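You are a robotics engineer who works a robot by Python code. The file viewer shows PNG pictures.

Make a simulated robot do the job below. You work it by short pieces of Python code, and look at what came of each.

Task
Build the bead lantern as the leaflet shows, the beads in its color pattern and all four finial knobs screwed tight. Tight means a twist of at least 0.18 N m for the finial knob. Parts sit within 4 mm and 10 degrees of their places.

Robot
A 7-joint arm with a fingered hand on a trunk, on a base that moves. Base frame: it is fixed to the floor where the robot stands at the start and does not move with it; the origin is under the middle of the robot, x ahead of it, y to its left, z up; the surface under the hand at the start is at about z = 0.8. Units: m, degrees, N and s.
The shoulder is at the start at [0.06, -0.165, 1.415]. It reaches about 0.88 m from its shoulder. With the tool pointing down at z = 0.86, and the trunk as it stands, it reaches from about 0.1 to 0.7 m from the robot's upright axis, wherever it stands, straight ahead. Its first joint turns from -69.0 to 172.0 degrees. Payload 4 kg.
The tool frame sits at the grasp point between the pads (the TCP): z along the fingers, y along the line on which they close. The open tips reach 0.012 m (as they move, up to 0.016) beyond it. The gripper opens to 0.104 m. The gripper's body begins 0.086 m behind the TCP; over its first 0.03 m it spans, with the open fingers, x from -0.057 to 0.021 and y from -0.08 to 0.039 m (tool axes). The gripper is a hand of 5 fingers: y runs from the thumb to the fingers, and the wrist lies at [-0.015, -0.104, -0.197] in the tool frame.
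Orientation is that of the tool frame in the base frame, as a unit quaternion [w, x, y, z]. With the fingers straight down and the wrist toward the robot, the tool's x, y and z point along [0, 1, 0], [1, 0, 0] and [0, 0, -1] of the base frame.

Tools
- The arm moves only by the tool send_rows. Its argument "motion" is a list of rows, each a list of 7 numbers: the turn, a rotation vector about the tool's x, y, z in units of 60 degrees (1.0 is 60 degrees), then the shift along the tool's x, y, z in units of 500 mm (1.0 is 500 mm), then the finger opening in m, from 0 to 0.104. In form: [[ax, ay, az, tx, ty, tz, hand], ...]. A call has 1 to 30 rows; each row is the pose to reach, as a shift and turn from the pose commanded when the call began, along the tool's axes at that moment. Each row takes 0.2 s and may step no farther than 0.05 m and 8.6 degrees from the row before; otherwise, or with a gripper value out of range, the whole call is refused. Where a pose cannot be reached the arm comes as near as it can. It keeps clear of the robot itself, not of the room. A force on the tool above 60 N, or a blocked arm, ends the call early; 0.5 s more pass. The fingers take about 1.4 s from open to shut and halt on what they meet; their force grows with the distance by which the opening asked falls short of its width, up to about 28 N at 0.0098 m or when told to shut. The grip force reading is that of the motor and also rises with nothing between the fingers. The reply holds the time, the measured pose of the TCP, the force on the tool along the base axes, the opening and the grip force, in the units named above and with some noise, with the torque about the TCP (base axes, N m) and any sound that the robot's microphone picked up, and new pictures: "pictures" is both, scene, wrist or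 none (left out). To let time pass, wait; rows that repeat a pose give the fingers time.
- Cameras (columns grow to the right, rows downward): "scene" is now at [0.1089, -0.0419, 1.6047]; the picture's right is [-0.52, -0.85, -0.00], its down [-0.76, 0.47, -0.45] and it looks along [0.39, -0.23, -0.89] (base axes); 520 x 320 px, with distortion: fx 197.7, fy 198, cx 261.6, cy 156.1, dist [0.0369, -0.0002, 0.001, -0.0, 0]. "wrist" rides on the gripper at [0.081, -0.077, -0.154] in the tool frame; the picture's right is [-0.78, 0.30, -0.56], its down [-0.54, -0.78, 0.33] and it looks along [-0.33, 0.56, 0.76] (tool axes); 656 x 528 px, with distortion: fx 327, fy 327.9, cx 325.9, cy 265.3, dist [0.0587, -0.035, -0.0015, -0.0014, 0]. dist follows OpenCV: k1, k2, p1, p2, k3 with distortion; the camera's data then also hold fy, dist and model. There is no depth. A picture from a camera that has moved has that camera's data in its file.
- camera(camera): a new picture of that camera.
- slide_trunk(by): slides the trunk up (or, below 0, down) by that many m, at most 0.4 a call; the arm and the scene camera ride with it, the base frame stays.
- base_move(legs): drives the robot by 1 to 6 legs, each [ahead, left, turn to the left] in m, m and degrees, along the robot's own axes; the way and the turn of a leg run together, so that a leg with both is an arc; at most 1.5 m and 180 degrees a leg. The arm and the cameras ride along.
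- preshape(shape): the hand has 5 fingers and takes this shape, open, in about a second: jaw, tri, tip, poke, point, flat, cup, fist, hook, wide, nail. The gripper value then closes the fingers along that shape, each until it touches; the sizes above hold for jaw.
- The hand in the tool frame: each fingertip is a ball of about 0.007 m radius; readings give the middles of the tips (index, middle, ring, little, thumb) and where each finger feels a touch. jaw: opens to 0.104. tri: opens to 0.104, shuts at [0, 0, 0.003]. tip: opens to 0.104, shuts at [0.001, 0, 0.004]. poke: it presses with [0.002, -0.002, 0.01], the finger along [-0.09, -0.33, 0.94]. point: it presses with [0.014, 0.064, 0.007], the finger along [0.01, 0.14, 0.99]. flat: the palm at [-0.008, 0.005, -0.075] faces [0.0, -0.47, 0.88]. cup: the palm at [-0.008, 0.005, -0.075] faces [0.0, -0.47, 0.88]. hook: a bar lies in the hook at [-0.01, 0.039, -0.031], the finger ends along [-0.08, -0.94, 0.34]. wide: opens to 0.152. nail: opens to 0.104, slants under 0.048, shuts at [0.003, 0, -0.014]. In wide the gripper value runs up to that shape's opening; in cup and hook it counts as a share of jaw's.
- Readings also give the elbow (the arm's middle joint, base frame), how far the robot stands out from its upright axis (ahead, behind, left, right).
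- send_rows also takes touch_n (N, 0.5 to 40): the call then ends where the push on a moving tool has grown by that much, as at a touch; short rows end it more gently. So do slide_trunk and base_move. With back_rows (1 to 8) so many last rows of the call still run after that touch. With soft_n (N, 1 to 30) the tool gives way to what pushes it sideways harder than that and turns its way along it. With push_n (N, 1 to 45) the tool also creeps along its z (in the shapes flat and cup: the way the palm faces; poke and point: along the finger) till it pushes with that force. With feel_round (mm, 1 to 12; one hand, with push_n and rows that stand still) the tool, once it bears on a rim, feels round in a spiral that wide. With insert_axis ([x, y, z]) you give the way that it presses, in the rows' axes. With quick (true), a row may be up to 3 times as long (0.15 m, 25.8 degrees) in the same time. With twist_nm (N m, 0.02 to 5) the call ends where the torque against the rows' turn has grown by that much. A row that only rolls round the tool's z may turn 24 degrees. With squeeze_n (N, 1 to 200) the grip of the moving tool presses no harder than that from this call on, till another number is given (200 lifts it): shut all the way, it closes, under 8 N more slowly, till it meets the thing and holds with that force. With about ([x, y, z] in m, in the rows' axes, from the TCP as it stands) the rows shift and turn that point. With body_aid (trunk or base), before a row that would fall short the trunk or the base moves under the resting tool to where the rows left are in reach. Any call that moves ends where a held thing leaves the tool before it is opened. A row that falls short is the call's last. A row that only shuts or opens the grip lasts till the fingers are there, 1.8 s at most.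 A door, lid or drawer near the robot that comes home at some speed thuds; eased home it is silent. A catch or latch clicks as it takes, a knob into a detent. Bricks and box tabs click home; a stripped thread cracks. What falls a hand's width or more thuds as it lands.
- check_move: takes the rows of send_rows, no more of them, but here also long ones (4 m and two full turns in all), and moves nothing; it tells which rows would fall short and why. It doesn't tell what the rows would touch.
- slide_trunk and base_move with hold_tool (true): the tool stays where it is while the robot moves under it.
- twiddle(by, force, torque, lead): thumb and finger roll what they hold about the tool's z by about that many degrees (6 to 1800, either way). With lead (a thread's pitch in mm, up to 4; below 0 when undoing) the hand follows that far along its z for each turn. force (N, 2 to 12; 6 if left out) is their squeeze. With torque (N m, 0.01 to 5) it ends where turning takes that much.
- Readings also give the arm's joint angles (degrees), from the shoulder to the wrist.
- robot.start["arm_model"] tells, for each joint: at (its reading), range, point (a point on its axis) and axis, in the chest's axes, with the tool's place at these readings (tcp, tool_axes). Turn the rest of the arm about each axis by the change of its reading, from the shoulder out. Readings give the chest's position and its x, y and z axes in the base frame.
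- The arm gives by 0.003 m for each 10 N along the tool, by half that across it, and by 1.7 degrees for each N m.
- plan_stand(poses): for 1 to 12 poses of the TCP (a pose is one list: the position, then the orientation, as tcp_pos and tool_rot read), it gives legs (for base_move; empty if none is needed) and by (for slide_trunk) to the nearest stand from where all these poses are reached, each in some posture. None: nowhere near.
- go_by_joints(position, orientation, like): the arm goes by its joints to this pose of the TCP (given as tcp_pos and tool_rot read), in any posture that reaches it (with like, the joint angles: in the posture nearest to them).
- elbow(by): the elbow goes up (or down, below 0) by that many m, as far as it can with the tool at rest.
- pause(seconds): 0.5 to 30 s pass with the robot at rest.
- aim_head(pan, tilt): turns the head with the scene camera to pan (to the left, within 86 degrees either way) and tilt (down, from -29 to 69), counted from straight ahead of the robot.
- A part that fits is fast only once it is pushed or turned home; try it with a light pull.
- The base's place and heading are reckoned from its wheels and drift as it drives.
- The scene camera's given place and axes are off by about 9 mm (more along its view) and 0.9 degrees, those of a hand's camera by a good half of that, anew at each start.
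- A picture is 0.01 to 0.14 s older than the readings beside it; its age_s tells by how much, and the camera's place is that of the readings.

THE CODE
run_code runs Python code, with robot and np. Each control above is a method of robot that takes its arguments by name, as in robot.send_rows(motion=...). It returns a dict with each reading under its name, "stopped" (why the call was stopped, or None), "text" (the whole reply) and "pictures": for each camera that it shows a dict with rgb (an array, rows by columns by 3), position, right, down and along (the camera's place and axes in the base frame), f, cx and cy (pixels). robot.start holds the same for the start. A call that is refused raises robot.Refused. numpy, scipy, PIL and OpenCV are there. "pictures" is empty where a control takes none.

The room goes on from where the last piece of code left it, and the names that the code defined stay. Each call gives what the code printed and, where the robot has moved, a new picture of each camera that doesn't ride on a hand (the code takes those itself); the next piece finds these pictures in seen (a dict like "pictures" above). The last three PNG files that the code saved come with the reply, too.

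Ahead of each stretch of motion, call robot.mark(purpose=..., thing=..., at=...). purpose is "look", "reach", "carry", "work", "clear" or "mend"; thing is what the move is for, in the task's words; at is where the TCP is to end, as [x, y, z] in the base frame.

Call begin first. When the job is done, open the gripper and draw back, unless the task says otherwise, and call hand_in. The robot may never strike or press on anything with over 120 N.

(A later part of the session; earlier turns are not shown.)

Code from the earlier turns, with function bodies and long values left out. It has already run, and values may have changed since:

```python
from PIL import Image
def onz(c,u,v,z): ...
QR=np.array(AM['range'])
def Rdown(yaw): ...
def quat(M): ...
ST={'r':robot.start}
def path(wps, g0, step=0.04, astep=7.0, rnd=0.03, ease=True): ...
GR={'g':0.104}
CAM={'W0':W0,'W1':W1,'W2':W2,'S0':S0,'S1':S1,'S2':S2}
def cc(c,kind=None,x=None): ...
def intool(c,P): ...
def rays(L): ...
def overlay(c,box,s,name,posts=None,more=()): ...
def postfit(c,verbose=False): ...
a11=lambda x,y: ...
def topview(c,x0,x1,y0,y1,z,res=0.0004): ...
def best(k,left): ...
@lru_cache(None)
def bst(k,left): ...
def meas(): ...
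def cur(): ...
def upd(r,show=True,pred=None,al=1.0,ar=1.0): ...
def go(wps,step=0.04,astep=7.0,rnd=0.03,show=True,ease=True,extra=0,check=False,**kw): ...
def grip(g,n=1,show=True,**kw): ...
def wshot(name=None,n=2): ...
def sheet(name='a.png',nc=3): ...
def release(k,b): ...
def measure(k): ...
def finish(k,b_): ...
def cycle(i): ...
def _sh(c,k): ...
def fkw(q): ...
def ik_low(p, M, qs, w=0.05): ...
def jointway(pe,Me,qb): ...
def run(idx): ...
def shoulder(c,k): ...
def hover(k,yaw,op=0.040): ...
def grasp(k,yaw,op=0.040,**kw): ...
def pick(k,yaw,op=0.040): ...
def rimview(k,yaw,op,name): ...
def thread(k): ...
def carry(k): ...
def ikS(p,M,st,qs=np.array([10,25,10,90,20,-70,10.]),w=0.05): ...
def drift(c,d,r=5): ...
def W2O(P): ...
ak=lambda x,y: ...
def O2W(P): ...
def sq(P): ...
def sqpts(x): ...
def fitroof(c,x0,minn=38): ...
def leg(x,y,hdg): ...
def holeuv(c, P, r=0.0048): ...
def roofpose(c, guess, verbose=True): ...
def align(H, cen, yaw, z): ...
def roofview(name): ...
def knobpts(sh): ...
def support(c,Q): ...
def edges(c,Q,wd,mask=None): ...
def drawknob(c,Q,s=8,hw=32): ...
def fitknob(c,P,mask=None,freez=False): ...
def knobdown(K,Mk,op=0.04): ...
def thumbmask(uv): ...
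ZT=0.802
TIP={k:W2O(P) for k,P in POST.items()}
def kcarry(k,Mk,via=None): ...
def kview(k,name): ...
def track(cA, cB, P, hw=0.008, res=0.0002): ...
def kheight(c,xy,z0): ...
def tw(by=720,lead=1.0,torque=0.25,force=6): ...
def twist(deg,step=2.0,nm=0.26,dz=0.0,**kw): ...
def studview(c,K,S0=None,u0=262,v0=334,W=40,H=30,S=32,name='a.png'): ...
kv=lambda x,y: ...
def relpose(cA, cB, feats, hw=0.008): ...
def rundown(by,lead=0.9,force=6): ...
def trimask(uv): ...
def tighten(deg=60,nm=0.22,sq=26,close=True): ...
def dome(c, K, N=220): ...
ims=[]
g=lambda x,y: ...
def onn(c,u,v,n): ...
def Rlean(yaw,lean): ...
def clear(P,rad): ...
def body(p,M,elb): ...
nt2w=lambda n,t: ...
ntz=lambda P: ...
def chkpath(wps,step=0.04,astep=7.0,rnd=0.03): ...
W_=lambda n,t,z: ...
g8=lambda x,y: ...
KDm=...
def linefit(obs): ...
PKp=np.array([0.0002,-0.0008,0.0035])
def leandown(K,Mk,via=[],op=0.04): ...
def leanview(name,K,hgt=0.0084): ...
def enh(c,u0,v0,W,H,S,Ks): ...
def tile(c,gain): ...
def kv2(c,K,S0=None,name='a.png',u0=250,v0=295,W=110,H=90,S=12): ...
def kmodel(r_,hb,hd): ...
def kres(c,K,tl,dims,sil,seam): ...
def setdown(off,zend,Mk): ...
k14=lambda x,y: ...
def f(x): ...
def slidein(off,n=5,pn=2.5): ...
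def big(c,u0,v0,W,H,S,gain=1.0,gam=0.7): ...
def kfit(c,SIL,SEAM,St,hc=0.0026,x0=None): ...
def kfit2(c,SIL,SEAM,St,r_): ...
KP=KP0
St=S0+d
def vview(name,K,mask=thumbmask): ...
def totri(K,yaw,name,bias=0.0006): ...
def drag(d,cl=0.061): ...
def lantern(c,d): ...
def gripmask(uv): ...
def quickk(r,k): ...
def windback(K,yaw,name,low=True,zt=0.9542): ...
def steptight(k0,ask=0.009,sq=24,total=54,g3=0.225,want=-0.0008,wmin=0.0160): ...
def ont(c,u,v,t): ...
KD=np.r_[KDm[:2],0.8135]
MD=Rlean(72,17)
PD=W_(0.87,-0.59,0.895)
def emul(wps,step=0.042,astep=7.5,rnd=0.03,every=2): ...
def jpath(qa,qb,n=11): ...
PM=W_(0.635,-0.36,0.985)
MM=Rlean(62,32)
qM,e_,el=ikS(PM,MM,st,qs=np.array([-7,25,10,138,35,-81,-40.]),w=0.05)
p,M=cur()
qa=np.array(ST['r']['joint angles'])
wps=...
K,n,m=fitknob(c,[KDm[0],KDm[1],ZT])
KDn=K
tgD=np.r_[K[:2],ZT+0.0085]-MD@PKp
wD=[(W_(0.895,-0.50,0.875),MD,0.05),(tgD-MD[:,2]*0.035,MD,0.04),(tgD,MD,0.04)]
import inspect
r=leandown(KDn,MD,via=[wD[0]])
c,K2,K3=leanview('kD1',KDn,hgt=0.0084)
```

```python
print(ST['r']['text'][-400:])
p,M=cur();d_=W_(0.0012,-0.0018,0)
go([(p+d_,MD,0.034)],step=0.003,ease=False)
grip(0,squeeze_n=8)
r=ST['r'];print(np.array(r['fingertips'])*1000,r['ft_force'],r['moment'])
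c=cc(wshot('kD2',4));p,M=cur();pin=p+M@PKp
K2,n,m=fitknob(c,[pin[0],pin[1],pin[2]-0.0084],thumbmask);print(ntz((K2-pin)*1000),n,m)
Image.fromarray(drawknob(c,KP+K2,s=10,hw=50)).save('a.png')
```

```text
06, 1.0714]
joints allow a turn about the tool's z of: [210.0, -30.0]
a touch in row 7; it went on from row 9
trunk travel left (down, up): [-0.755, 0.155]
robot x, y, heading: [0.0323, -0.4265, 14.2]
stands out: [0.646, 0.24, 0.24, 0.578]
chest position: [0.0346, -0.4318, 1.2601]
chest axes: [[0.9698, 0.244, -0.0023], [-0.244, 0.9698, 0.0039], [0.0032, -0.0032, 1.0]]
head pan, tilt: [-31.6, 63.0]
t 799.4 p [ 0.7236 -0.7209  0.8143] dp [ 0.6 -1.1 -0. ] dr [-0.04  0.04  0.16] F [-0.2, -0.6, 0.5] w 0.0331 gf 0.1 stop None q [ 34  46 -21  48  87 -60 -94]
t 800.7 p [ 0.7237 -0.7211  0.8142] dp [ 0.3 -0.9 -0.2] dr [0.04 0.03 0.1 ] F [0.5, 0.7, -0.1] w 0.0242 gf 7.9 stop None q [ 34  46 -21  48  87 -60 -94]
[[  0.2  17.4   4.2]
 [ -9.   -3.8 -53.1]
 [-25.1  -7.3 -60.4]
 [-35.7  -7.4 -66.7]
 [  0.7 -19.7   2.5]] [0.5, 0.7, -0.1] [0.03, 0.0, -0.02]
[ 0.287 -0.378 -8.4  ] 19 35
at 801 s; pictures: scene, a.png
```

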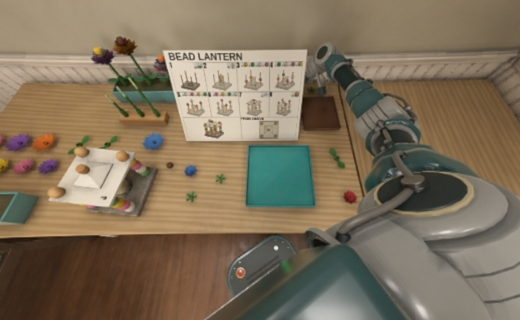

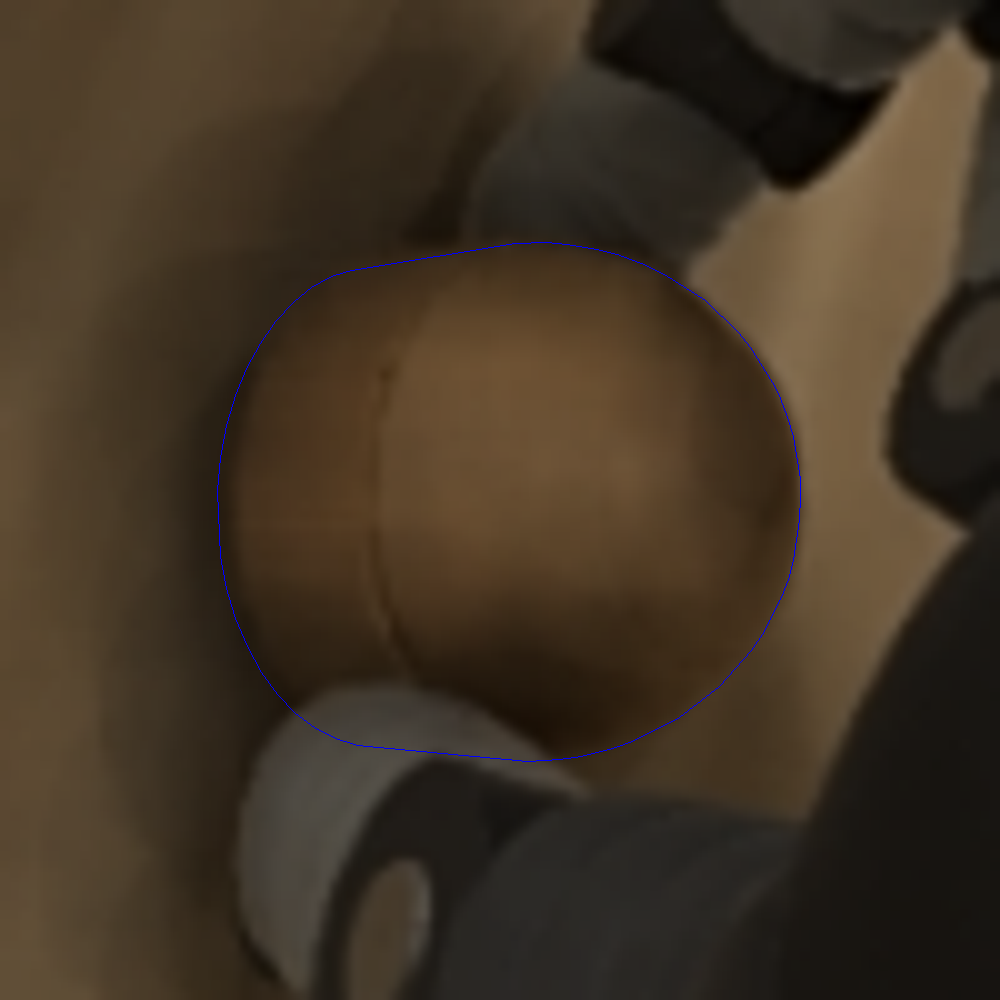

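```python
print(ntz(cur()[0]),TIP['FR'],ntz(TIP['FR']))
S=np.array(TIP['FR']);MP=Rlean(66,17)
hov=np.r_[S[:2],0.972+0.0084]-MP@PKp
wC=[(W_(0.905,-0.468,0.845),MD,0),(W_(0.888,-0.51,0.878),MD,0),(W_(0.85,-0.61,0.90),MD,0),(W_(0.72,-0.60,0.95),Rlean(62,32),0),(W_(0.67,-0.48,0.97),Rlean(62,32),0),(W_(0.645,-0.30,0.98),Rlean(62,32),0),(W_(0.53,-0.08,1.005),Rlean(64,26),0),(hov+[0,0,0.02],MP,0),(hov,MP,0)]
np.set_printoptions(linewidth=200,suppress=True,precision=3)
emul(wC,every=1)
rows=path(wC,0,0.042,7.5,0.03,True);print(len(rows));print(robot.check_move(motion=[[float(v) for v in r_] for r_ in rows[:30]])['text'])
```

```text
[ 0.909 -0.466  0.814] [ 0.4149 -0.0829  0.9515] [0.42  0.048 0.952]
[[   0.905   -0.469    0.836    0.036    0.022    0.      33.      49.     -21.      52.      88.     -62.     -91.       0.552   -0.643    1.078]
 [   0.894   -0.493    0.865    0.047    0.034    0.      29.      54.     -18.      59.      90.     -63.     -88.       0.541   -0.674    1.09 ]
 [   0.881   -0.528    0.881    0.059    0.052    0.      23.      59.     -15.      63.      95.     -64.     -88.       0.526   -0.705    1.103]
 [   0.866   -0.566    0.89     0.06     0.069    0.      15.      64.      -9.      66.     100.     -64.     -91.       0.509   -0.731    1.116]
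 [   0.848   -0.599    0.9      0.076    0.089    0.       4.      68.      -2.      69.     105.     -64.     -93.       0.491   -0.755    1.131]
 [   0.816   -0.607    0.913    0.069    0.127    0.     -17.      65.      21.      83.      99.     -61.     -87.       0.443   -0.781    1.121]
 [   0.777   -0.604    0.928    0.055    0.174    0.     -30.      57.      36.      97.      89.     -59.     -80.       0.389   -0.791    1.099]
 [   0.739   -0.6      0.943    0.063    0.215    0.     -38.      49.      44.     110.      81.     -58.     -74.       0.338   -0.792    1.081]
 [   0.712   -0.579    0.953    0.061    0.242    0.     -40.      44.      45.     119.      75.     -57.     -68.       0.312   -0.789    1.072]
 [   0.695   -0.542    0.96     0.049    0.259    0.     -38.      44.      42.     126.      68.     -58.     -59.       0.315   -0.785    1.067]
 [   0.679   -0.503    0.966    0.06     0.275    0.     -35.      44.      36.     132.      60.     -60.     -51.       0.325   -0.778    1.058]
 [   0.668   -0.464    0.971    0.073    0.287    0.     -29.      45.      29.     136.      52.     -63.     -42.       0.344   -0.766    1.047]
 [   0.662   -0.423    0.973    0.079    0.294    0.     -21.      44.      18.     138.      44.     -67.     -35.       0.372   -0.746    1.03 ]
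 [   0.656   -0.381    0.975    0.086    0.3      0.     -11.      42.       7.     138.      37.     -73.     -30.       0.398   -0.714    1.01 ]
 [   0.65    -0.34     0.978    0.092    0.306    0.      -2.      38.      -3.     138.      30.     -78.     -27.       0.419   -0.673    0.989]
 [   0.642   -0.299    0.98     0.101    0.315    0.       6.      32.     -11.     137.      24.     -83.     -25.       0.434   -0.631    0.974]
 [   0.625   -0.262    0.984    0.117    0.332    0.      11.      27.     -18.     136.      19.     -88.     -23.       0.443   -0.589    0.963]
 [   0.605   -0.225    0.989    0.136    0.352    0.      15.      21.     -25.     134.      14.     -92.     -21.       0.447   -0.548    0.956]
 [   0.586   -0.188    0.993    0.155    0.371    0.      19.      16.     -30.     132.       9.     -96.     -19.       0.448   -0.508    0.953]
 [   0.567   -0.151    0.997    0.174    0.389    0.      22.      10.     -35.     128.       6.     -98.     -17.       0.446   -0.47     0.954]
 [   0.548   -0.114    1.001    0.193    0.407    0.      25.       5.     -39.     124.       3.     -99.     -15.       0.442   -0.434    0.959]
 [   0.526   -0.078    1.004    0.214    0.427    0.      27.      -1.     -42.     119.      -0.     -99.     -13.       0.434   -0.401    0.965]
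 [   0.5     -0.046    1.005    0.241    0.45     0.      29.      -6.     -44.     115.      -2.    -100.     -11.       0.421   -0.373    0.97 ]
 [   0.473   -0.014    1.004    0.258    0.475    0.      29.     -11.     -47.     110.      -3.     -99.      -9.       0.407   -0.347    0.978]
 [   0.446    0.018    1.004    0.276    0.5      0.      30.     -16.     -48.     104.      -4.     -98.      -6.       0.391   -0.323    0.987]
 [   0.422    0.045    0.998    0.292    0.521    0.      30.     -19.     -49.      99.      -4.     -95.      -4.       0.377   -0.306    0.994]
 [   0.42     0.048    0.984    0.293    0.52     0.      29.     -19.     -50.      97.      -5.     -93.      -4.       0.374   -0.311    0.99 ]]
27
every row is in reach
fingertips at the last pose, as now bent (base frame): [[0.42, -0.068, 0.977], [0.403, -0.083, 1.034], [0.414, -0.092, 1.047], [0.422, -0.096, 1.056], [0.404, -0.101, 0.978]]
at 801 s; pictures: scene
```

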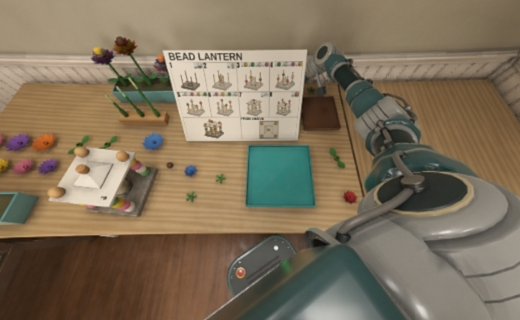

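```python
robot.mark(purpose='carry',thing='finial knob',at=[float(S[0]),float(S[1]),0.956])
r=go(wC,step=0.042,astep=7.5,rnd=0.03,check=True)
print(r['elbow'],r['grip_width'])
c=cc(wshot('sD1',4));Image.fromarray(c['rgb']).save('b.png')
p,M=cur();pin=p+M@PKp
K2,n,m=fitknob(c,[pin[0],pin[1],pin[2]-0.0084],thumbmask);print(K2,ntz((K2-pin)*1000),n,m)
kv2(c,K2,S,u0=235,v0=295,W=130,H=100,S=10)
```

```text
t 807.4 p [ 0.412 -0.083  0.98 ] dp [-2.3 -0.7 -3.7] dr [-0.3  -0.18 -0.4 ] F [-0.3, -0.2, 0.8] w 0.0243 gf 8.6 stop None q [ 53  -5 -72  98  20 -89  25]
[0.3835, -0.4583, 1.0664] 0.0243
[ 0.412 -0.084  0.968] [-0.488 -0.194 -8.4  ] 18 36
at 807 s; pictures: scene, b.png, a.png
```

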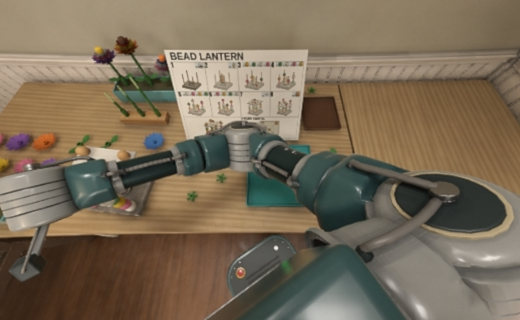

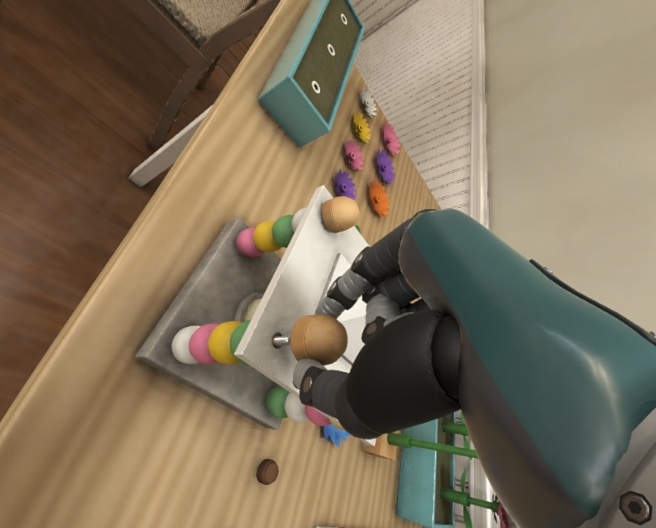

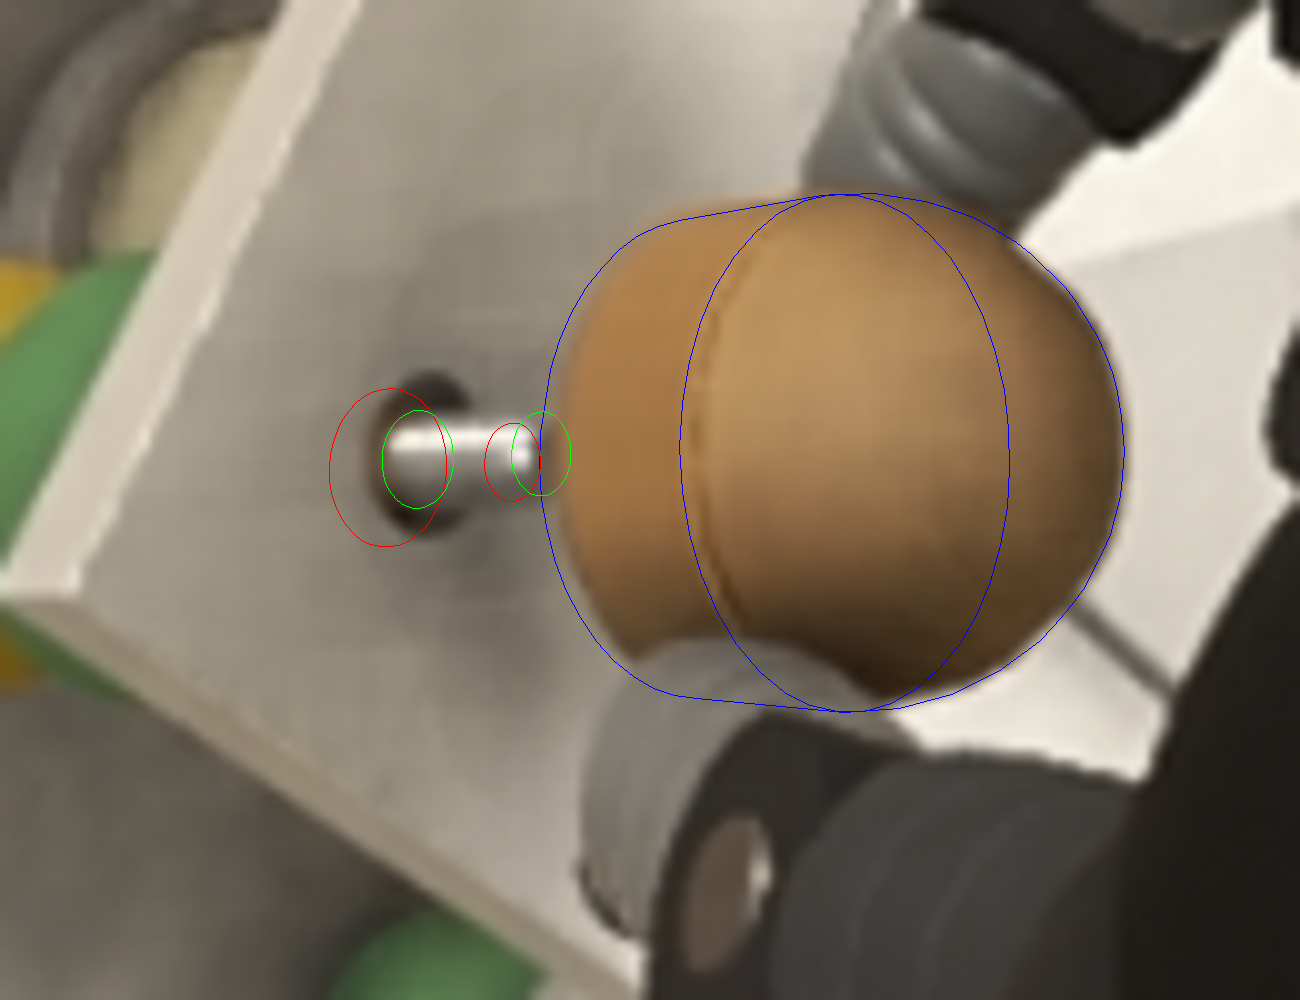

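```python
print(list(CAM.keys())[-40:])
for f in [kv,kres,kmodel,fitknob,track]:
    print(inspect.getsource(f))
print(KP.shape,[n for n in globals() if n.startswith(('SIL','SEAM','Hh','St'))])
c=cc(CAM['sD1'])
Image.fromarray(c['rgb']).crop((250,295,360,385)).resize((1320,1080),Image.BICUBIC).save('a.png')
```

```text
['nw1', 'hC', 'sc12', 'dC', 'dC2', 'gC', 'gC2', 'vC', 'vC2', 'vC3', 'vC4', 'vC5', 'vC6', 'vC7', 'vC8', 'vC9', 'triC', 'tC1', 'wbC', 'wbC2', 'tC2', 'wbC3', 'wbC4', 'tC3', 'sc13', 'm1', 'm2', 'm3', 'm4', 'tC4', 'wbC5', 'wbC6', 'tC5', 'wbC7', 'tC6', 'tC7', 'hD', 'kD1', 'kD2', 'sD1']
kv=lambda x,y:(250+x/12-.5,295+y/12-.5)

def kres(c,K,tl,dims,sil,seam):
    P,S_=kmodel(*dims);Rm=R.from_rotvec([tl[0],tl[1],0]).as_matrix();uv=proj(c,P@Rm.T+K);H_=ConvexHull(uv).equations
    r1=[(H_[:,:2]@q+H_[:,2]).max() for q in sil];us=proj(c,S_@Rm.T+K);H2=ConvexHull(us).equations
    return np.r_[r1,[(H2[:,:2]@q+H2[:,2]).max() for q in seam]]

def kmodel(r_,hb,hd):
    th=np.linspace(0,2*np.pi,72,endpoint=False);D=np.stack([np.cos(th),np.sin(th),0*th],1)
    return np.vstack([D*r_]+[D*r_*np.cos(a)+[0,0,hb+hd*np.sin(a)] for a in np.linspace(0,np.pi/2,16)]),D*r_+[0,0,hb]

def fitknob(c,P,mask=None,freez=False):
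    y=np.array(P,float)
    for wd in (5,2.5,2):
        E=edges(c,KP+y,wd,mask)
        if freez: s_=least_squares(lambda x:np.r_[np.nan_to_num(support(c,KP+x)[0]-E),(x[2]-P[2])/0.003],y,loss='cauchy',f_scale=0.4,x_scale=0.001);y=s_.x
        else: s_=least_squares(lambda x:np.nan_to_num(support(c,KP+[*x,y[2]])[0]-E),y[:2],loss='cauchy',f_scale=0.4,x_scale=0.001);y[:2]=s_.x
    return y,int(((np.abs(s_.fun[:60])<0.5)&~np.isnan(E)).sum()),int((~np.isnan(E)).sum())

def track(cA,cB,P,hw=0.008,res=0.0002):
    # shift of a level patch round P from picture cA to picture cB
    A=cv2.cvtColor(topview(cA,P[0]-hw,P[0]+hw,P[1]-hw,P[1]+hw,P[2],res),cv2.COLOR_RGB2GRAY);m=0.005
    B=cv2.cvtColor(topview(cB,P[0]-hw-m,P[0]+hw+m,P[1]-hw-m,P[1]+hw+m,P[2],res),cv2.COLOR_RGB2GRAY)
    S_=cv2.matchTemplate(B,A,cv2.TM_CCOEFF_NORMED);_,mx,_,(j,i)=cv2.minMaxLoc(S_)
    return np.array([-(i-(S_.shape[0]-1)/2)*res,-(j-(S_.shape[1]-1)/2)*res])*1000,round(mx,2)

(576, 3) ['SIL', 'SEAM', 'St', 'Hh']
at 807 s; pictures: a.png
```

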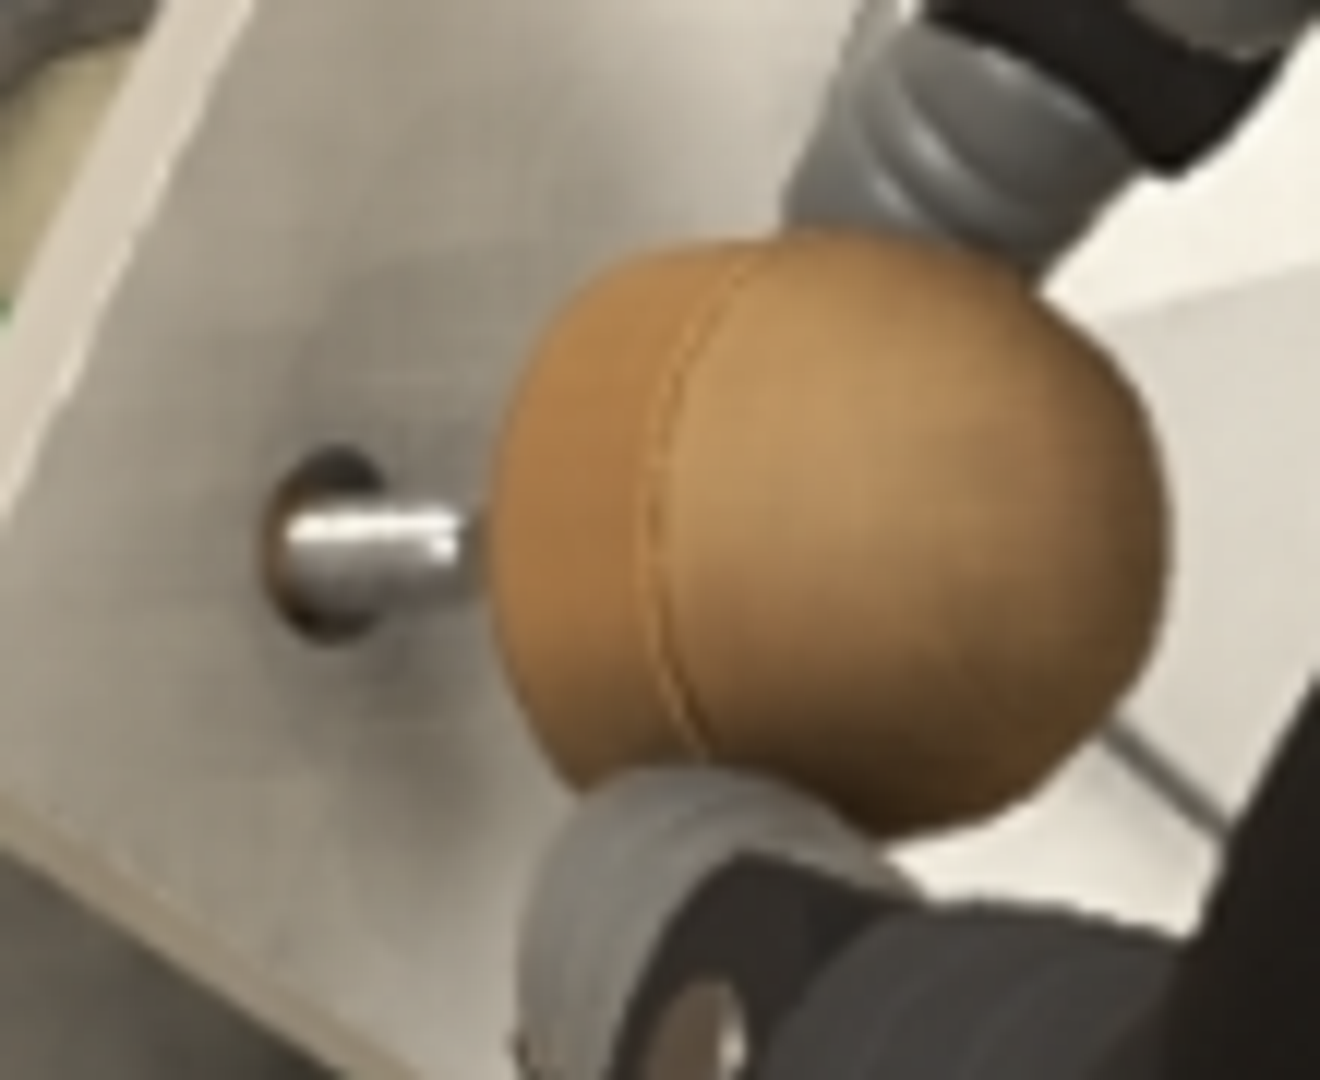

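```python
SILd=[kv(*q) for q in [(582,795),(545,745),(510,665),(492,585),(488,520),(497,440),(520,370),(560,305),(620,262),(700,240),(900,234),(980,256),(1040,293),(1110,360),(1150,430),(1170,510),(1168,590),(1150,660),(1110,730),(1040,792),(960,828),(890,842)]]
SEAMd=[kv(*q) for q in [(752,262),(715,310),(685,375),(663,450),(657,520),(660,600),(676,680),(703,745)]]
c=cc(CAM['sD1'])
hole=onz(c,kv(330,544),0.9408);top=onz(c,kv(468,540),0.952);print('hole',hole,'top',top)
St=np.r_[(hole[:2]+top[:2])/2,0.952]
for r_ in (0.0135,0.01375,0.014): Hd,xd=kfit2(c,SILd,SEAMd,St+[0,0,0.016],r_)
ims=[np.array(Image.fromarray(CAM[k]['rgb']).crop((250,295,360,385)).resize((440,360),Image.BICUBIC)) for k in ['vC','vC2','vC3','vC4','vC5','vC6','vC7','vC8','sD1']]
Image.fromarray(np.vstack([np.hstack(ims[i:i+3]) for i in (0,3,6)])).save('a.png')
for k in ['vC','vC2','vC3','vC4','vC5','vC6','vC7','vC8','sD1']: print(k,CAM[k]['tool'][0]*1000,np.degrees(np.arccos(-CAM[k]['tool'][1][2,2])).round(1))
```

```text
Traceback (most recent call last):
  File "code180", line 4, in <module>
    hole=onz(c,kv(330,544),0.9408);top=onz(c,kv(468,540),0.952);print('hole',hole,'top',top)
TypeError: onz() missing 1 required positional argument: 'z'
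at 807 s; pictures: none, as the robot has not moved
```

```python
hole=onz(c,*kv(330,544),0.9408);top=onz(c,*kv(468,540),0.952);print('hole',hole*1000,'top',top*1000)
St=np.r_[(hole[:2]+top[:2])/2,0.952]
for r_ in (0.0135,0.01375,0.014): Hd,xd=kfit2(c,SILd,SEAMd,St+[0,0,0.016],r_)
ims=[np.array(Image.fromarray(CAM[k]['rgb']).crop((250,295,360,385)).resize((440,360),Image.BICUBIC)) for k in ['vC','vC2','vC3','vC4','vC5','vC6','vC7','vC8','sD1']]
Image.fromarray(np.vstack([np.hstack(ims[i:i+3]) for i in (0,3,6)])).save('a.png')
for k in ['vC','vC2','vC3','vC4','vC5','vC6','vC7','vC8','sD1']: print(k,CAM[k]['tool'][0]*1000,np.degrees(np.arccos(-CAM[k]['tool'][1][2,2])).round(1))
```

```text
hole [414.991 -82.567 940.8  ] top [414.29  -82.765 952.   ]
0.0135 stud-hole [ 4.4  0.7 -0.8] tilt [1.3 0.7] hole in tool [ 4.7 -1.5 10.4] rms 0.26
0.01375 stud-hole [1.8 0.4 1.6] tilt [1.3 0.7] hole in tool [ 3.3 -0.2 13.3] rms 0.26
0.014 stud-hole [-0.7  0.1  4. ] tilt [1.3 0.7] hole in tool [ 1.8  1.1 16.3] rms 0.26
vC [ 513.62  -119.55   983.782] 32.0
vC2 [ 523.034 -114.7    966.558] 31.9
vC3 [ 520.034 -115.33   964.362] 32.0
vC4 [ 518.964 -116.273  964.026] 32.0
vC5 [ 520.605 -115.754  964.608] 32.0
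vC6 [ 522.192 -115.735  966.434] 37.0
vC7 [ 523.374 -116.104  956.325] 37.0
vC8 [ 519.478 -114.96   956.302] 0.1
sD1 [412.186 -82.553 980.086] 17.1
at 807 s; pictures: a.png
```

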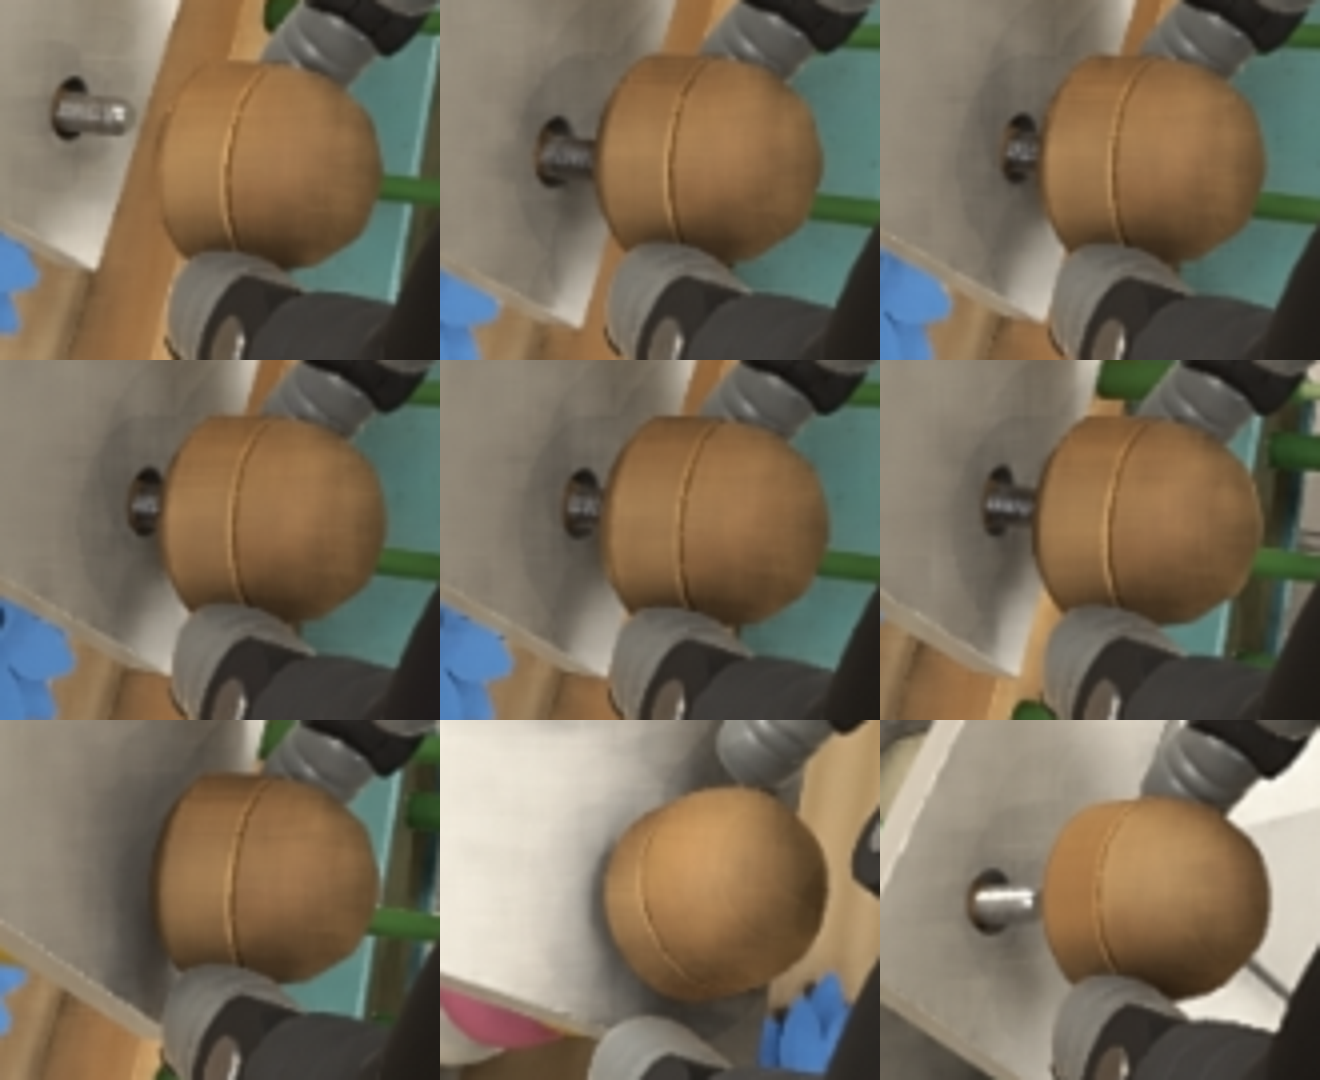

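```python
cA=cc(CAM['sD1']);p,M=cur()
off=np.array([0.0026,0.0005,0])
go([(p+off+[0,0,-0.004],MP,0),(np.r_[(p+off)[:2],0.9675],MP,0)],step=0.004,rnd=0.002)
cB=cc(wshot('sD2',4))
F=[onz(cA,246,355,0.9408),onz(cA,322,190,0.9408),onz(cA,340,214,0.953),onz(cA,141,355,0.815),onz(cA,238,220,0.815),onz(cA,268,471,0.806),onz(cA,315,88,0.85)]
sh=relpose(cA,cB,F,0.008)
Image.fromarray(np.hstack([cA['rgb'],cB['rgb']])).save('b.png')
kv2(cB,np.r_[(cB['tool'][0]+cB['tool'][1]@np.array([0.0037,-0.0007,0.0122]))],St+sh)
```

```text
t 808.7 p [ 0.415 -0.082  0.968] dp [-0.3 -0.4  2.4] dr [-0.14  0.03  0.05] F [0.3, -0.7, -0.3] w 0.0245 gf 7.5 stop None q [ 60  -3 -79  97  25 -84  32]
[ 0.392 -0.093  0.941] [-0.4 -0.2] 0.99
[0.452 0.042 0.941] [-1.4 -0.2] 0.96
[0.461 0.02  0.953] [-0.6 -0. ] 1.0
[ 0.387 -0.092  0.815] [-0.2 -0.2] 0.99
[0.458 0.052 0.815] [-0.8  0.1] 0.97
[ 0.537 -0.201  0.806] [0.4 0.8] 0.99
[0.532 0.266 0.85 ] [-2.   0.8] 0.99
shift [-0.209 -0.125 -0.298] turn [ 0.042 -0.052  0.311] res [ 0.02  0.07  0.27  0.03 -0.3  -0.17  0.08 -0.04 -0.08 -0.07 -0.06  0.06  0.03  0.1 ]
at 809 s; pictures: scene, b.png, a.png
```

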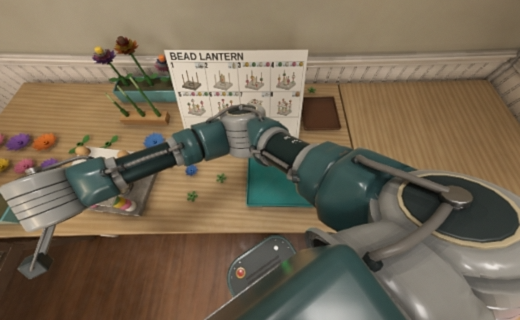

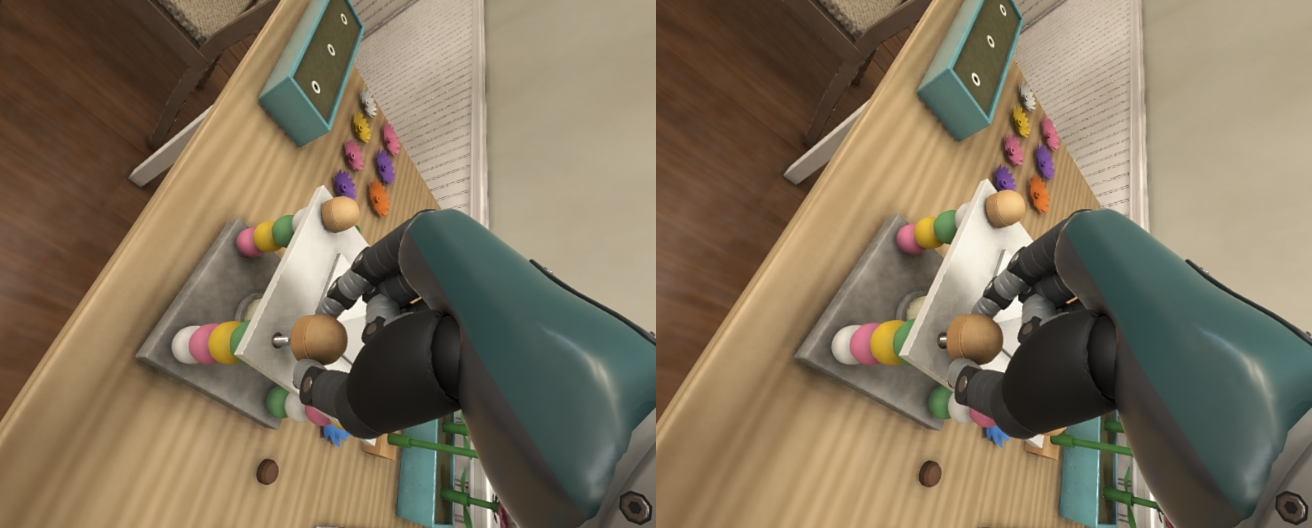

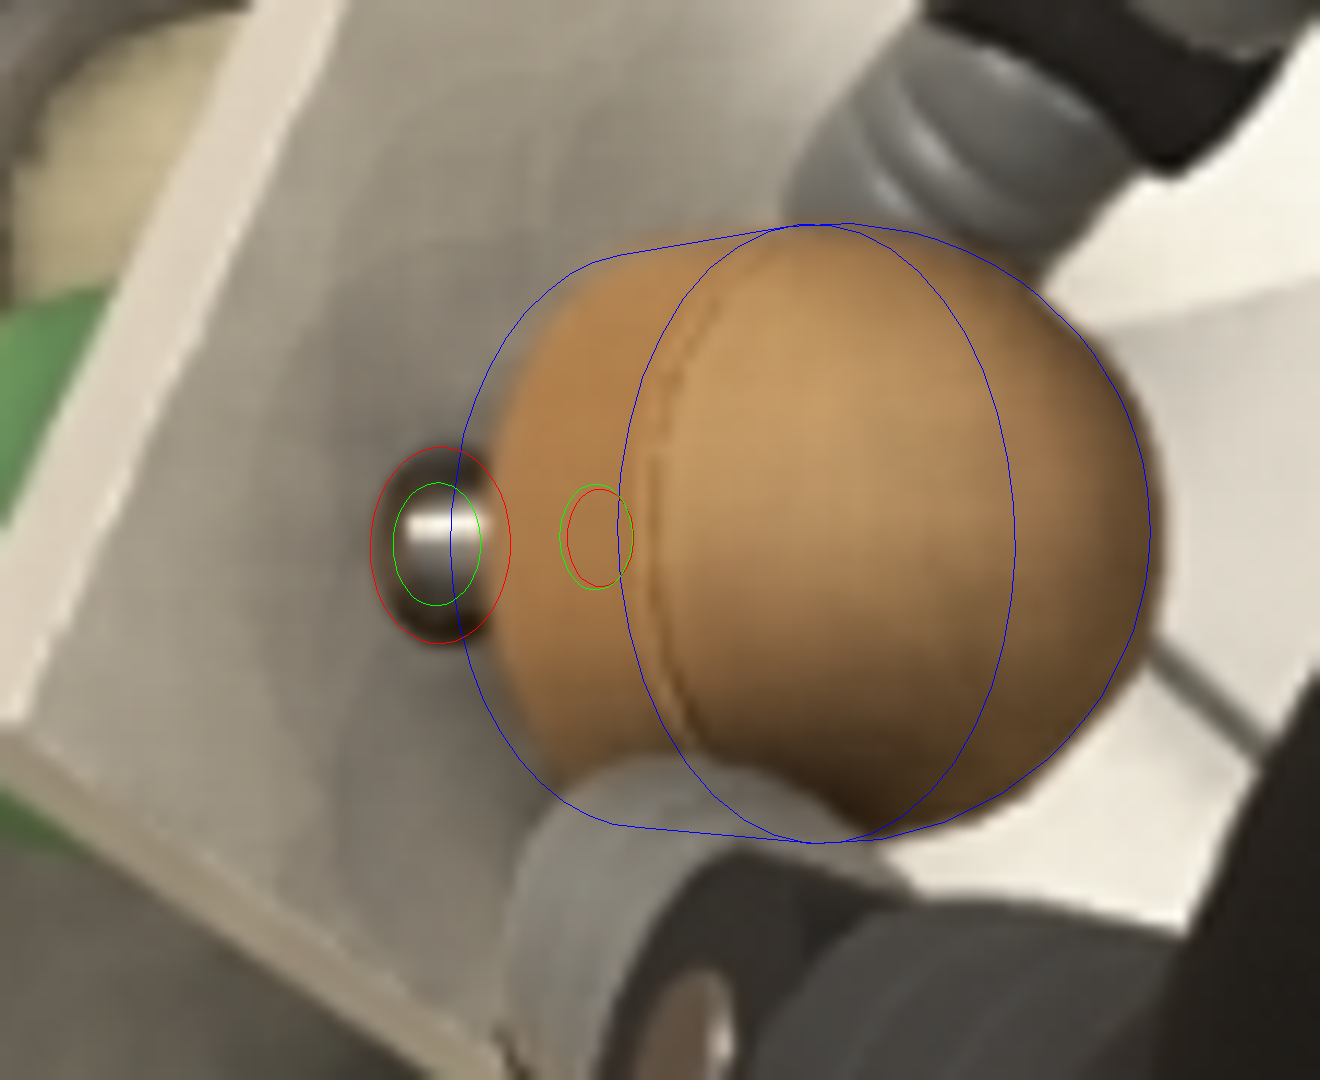

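```python
r=setdown(np.array([0.0,0.0,0.0]),0.9525,MP)
print(r['elbow'])
cC=cc(wshot('sD3',4))
Image.fromarray(cC['rgb']).crop((250,295,360,385)).resize((1100,900),Image.BICUBIC).save('a.png')
```

```text
t 811.7 p [ 0.415 -0.083  0.956] dp [ 0.7 -0.4  3. ] dr [-0.09 -0.01  0.04] F [2.0, -2.1, -0.4] w 0.0236 gf 7.8 stop stopped in row 12: the force on the tool changed by as much as was ask q [ 68  -2 -89  96  31 -78  42]
[0.4275, -0.4638, 1.1359]
at 812 s; pictures: scene, a.png
```

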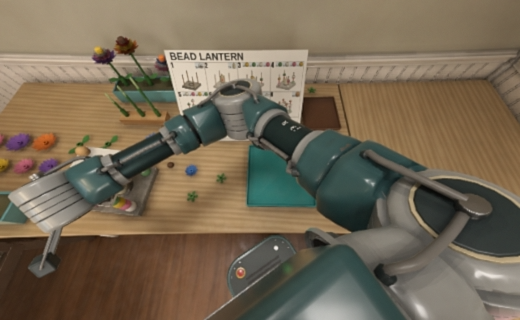

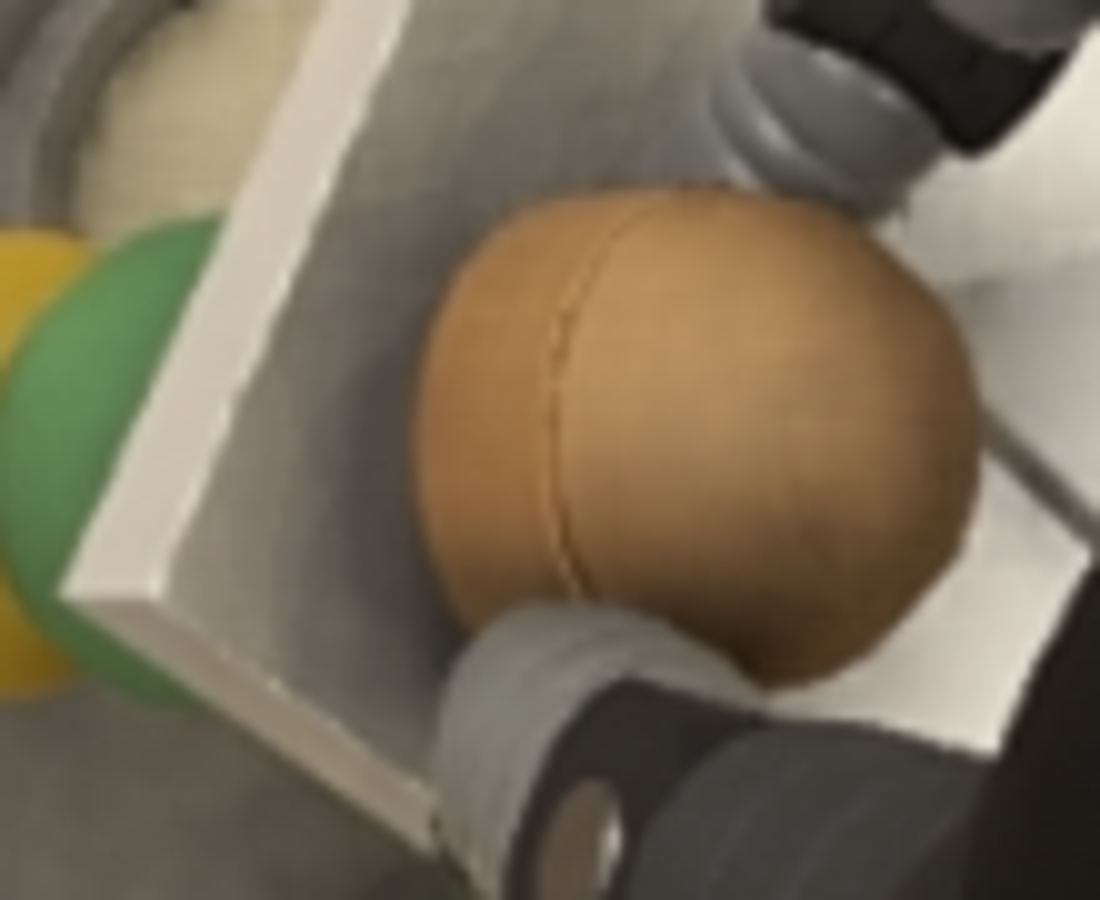

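```python
print(QR.T)
p,M=cur();Kd=np.r_[(p+M@np.array([0.0037,-0.0007,0.0122]))[:2],0.9435];print(Kd)
Mv=Rdown(66);tg=np.r_[Kd[:2],0.956]-Mv@np.array([0.0003,-0.001,0])
robot.mark(purpose='reach',thing='finial knob',at=[float(v) for v in tg])
grip(0.038)
go([(tg+[0,0,0.0005],Mv,0.038)],step=0.005,astep=6,check=True)
print(ST['r']['elbow'])
c,K2,K3=vview('vD1',Kd)
```

```text
[[ -66.  -23. -147.    2. -164. -115. -172.]
 [ 170.  147.  147.  144.  164.  115.  172.]]
[ 0.415 -0.083  0.944]
t 813.2 p [ 0.415 -0.083  0.956] dp [-0.7 -0.3  1.2] dr [ 0.36 -0.1  -0.15] F [-1.3, 0.6, -0.1] w 0.0399 gf 0.1 stop None q [ 68  -2 -89  96  31 -79  42]
t 814.5 p [ 0.416 -0.082  0.957] dp [-0.4  0.4  0.1] dr [ 0.03 -0.22 -0.09] F [0.4, -0.1, -0.4] w 0.04 gf 0.0 stop None q [ 64   3 -81  95  42 -69  38]
[0.4294, -0.4999, 1.1181]
Traceback (most recent call last):
  File "code74", line 6, in fitknob
    E=edges(c,KP+y,wd,mask)
  File "code73", line 11, in edges
    s_,uv=support(c,Q);t_=np.linspace(-wd,wd,41);out=np.full(60,np.nan)
          ~~~~~~~^^^^^
  File "code73", line 8, in support
    uv=proj(c,Q);d=uv@ND.T;return d.max(0),uv[d.argmax(0)]
  File "code2", line 15, in proj
    P=np.atleast_2d(np.array(P,float)); K,d=Kd(c)
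                                            ~~^^^
TypeError: 'numpy.ndarray' object is not callable
at 814 s; pictures: scene
```

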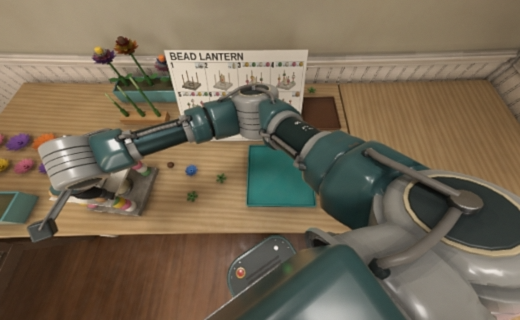

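```python
KD=Kd.copy()
import linecache
src=''.join(linecache.getlines('code2'));i=src.find('def Kd');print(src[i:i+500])
```

```text
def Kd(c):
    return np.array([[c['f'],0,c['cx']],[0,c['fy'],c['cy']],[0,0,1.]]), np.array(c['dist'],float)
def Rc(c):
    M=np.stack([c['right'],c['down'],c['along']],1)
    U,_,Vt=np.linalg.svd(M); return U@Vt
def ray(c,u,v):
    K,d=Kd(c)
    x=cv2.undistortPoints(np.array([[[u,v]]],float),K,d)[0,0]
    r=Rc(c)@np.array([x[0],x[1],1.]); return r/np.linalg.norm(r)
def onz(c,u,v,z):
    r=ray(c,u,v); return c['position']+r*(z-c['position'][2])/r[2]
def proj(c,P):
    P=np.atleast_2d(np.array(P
at 814 s; pictures: none, as the robot has not moved
```

```python
def Kd(c):
    return np.array([[c['f'],0,c['cx']],[0,c['fy'],c['cy']],[0,0,1.]]), np.array(c['dist'],float)
c,K2,K3=vview('vD1',KD)
for k in ['vC8','vC9']:
    c_=cc(CAM[k]);K_,n,m=fitknob(c_,[0.5195,-0.116,0.9435],thumbmask);print(k,c_['tool'][0],intool(c_,K_)*1000,n,m)
```

```text
knob [ 0.417 -0.083  0.944] in tool [-1.7  0.2 13. ] 32 36 | free z [-1.5  0.1 12.7] 31 36
vC8 [ 0.519 -0.115  0.956] [-0.546  1.141 12.803] 34 37
vC9 [ 0.52  -0.114  0.954] [ 1.471 -2.631 10.7  ] 15 35
at 814 s; pictures: a.png
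```

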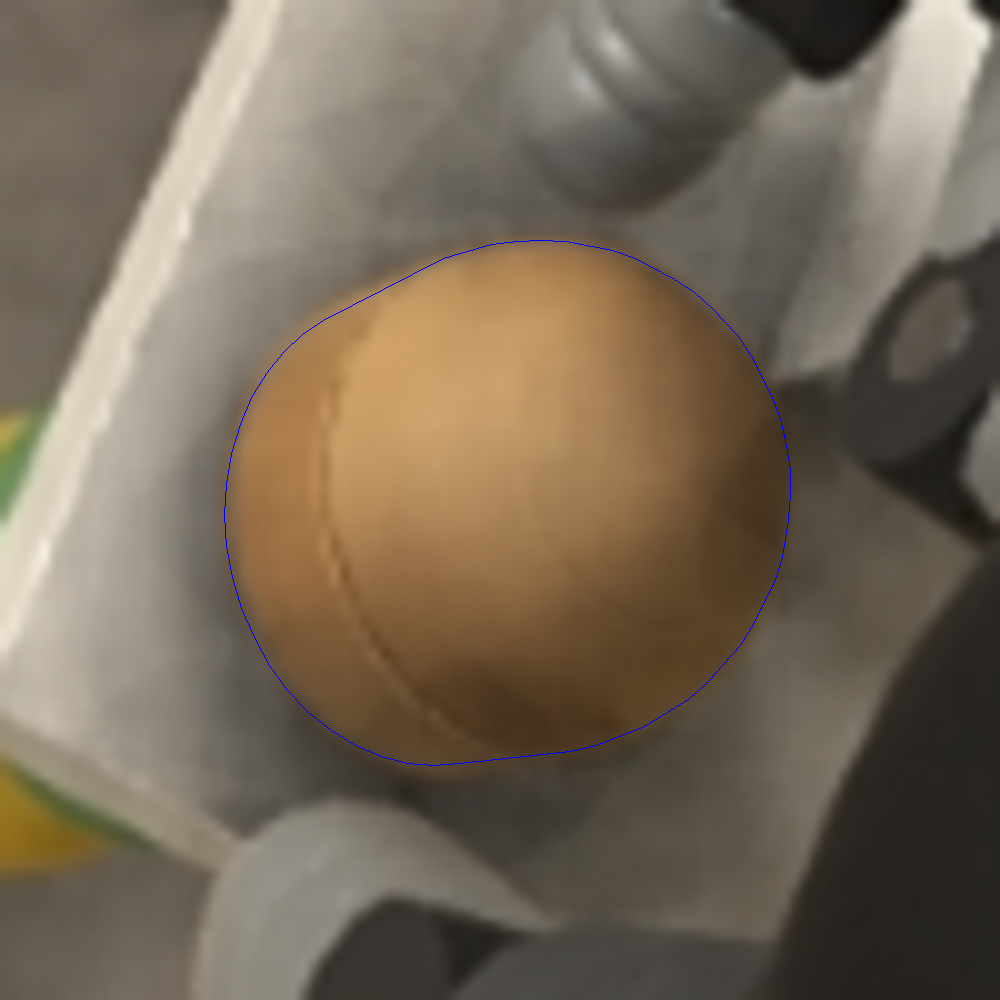

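```python
p,M=cur();k_=intool(c,(K2+K3)/2);d_=M@np.array([k_[0]-0.0003,k_[1]+0.001,0]);tg=p+d_;tg[2]=0.9562
robot.mark(purpose='work',thing='finial knob',at=[float(v) for v in tg])
go([(tg,Mv,0.034)],step=0.003,ease=False)
c,K2,K3=vview('vD2',K2)
k_=intool(c,K2)
if np.hypot(k_[0]-0.0003,k_[1]+0.001)<0.0012:
    r=tw(by=1260,lead=0.9,torque=0.06,force=8)
    c,K2,K3=vview('vD3',np.r_[K2[:2],0.9405])
    Image.fromarray(c['rgb']).save('b.png')
```

```text
t 815.2 p [ 0.418 -0.082  0.956] dp [0.4 0.3 0.5] dr [ 0.13 -0.13 -0.02] F [-0.1, -0.1, 0.3] w 0.0356 gf 4.6 stop None q [ 64   3 -81  94  43 -68  37]
knob [ 0.417 -0.082  0.944] in tool [ 0.6 -0.9 12.9] 35 35 | free z [ 0.9 -1.2 12.2] 34 35
t 866.7 p [ 0.418 -0.082  0.953] dp [ 0.1  0.  -2.9] dr [ 0.01 -0.07 -0.08] F [-0.3, -0.3, 0.7] w 0.0343 gf 0.1 stop the twist at the wrist rose to the torque asked for q [ 64   3 -81  94  42 -68  37]
head pan, tilt: [-31.6, 63.0]
fingers rolled: 1026.0
strokes: 25
stopped: the twist at the wrist rose to the torque asked for | moment [0.0, 0.0, 0.01]
knob [ 0.417 -0.083  0.941] in tool [ 0.8 -1.4 13. ] 31 36 | free z [ 0.5 -1.1 13.7] 33 36
at 867 s; pictures: scene, a.png, b.png
```

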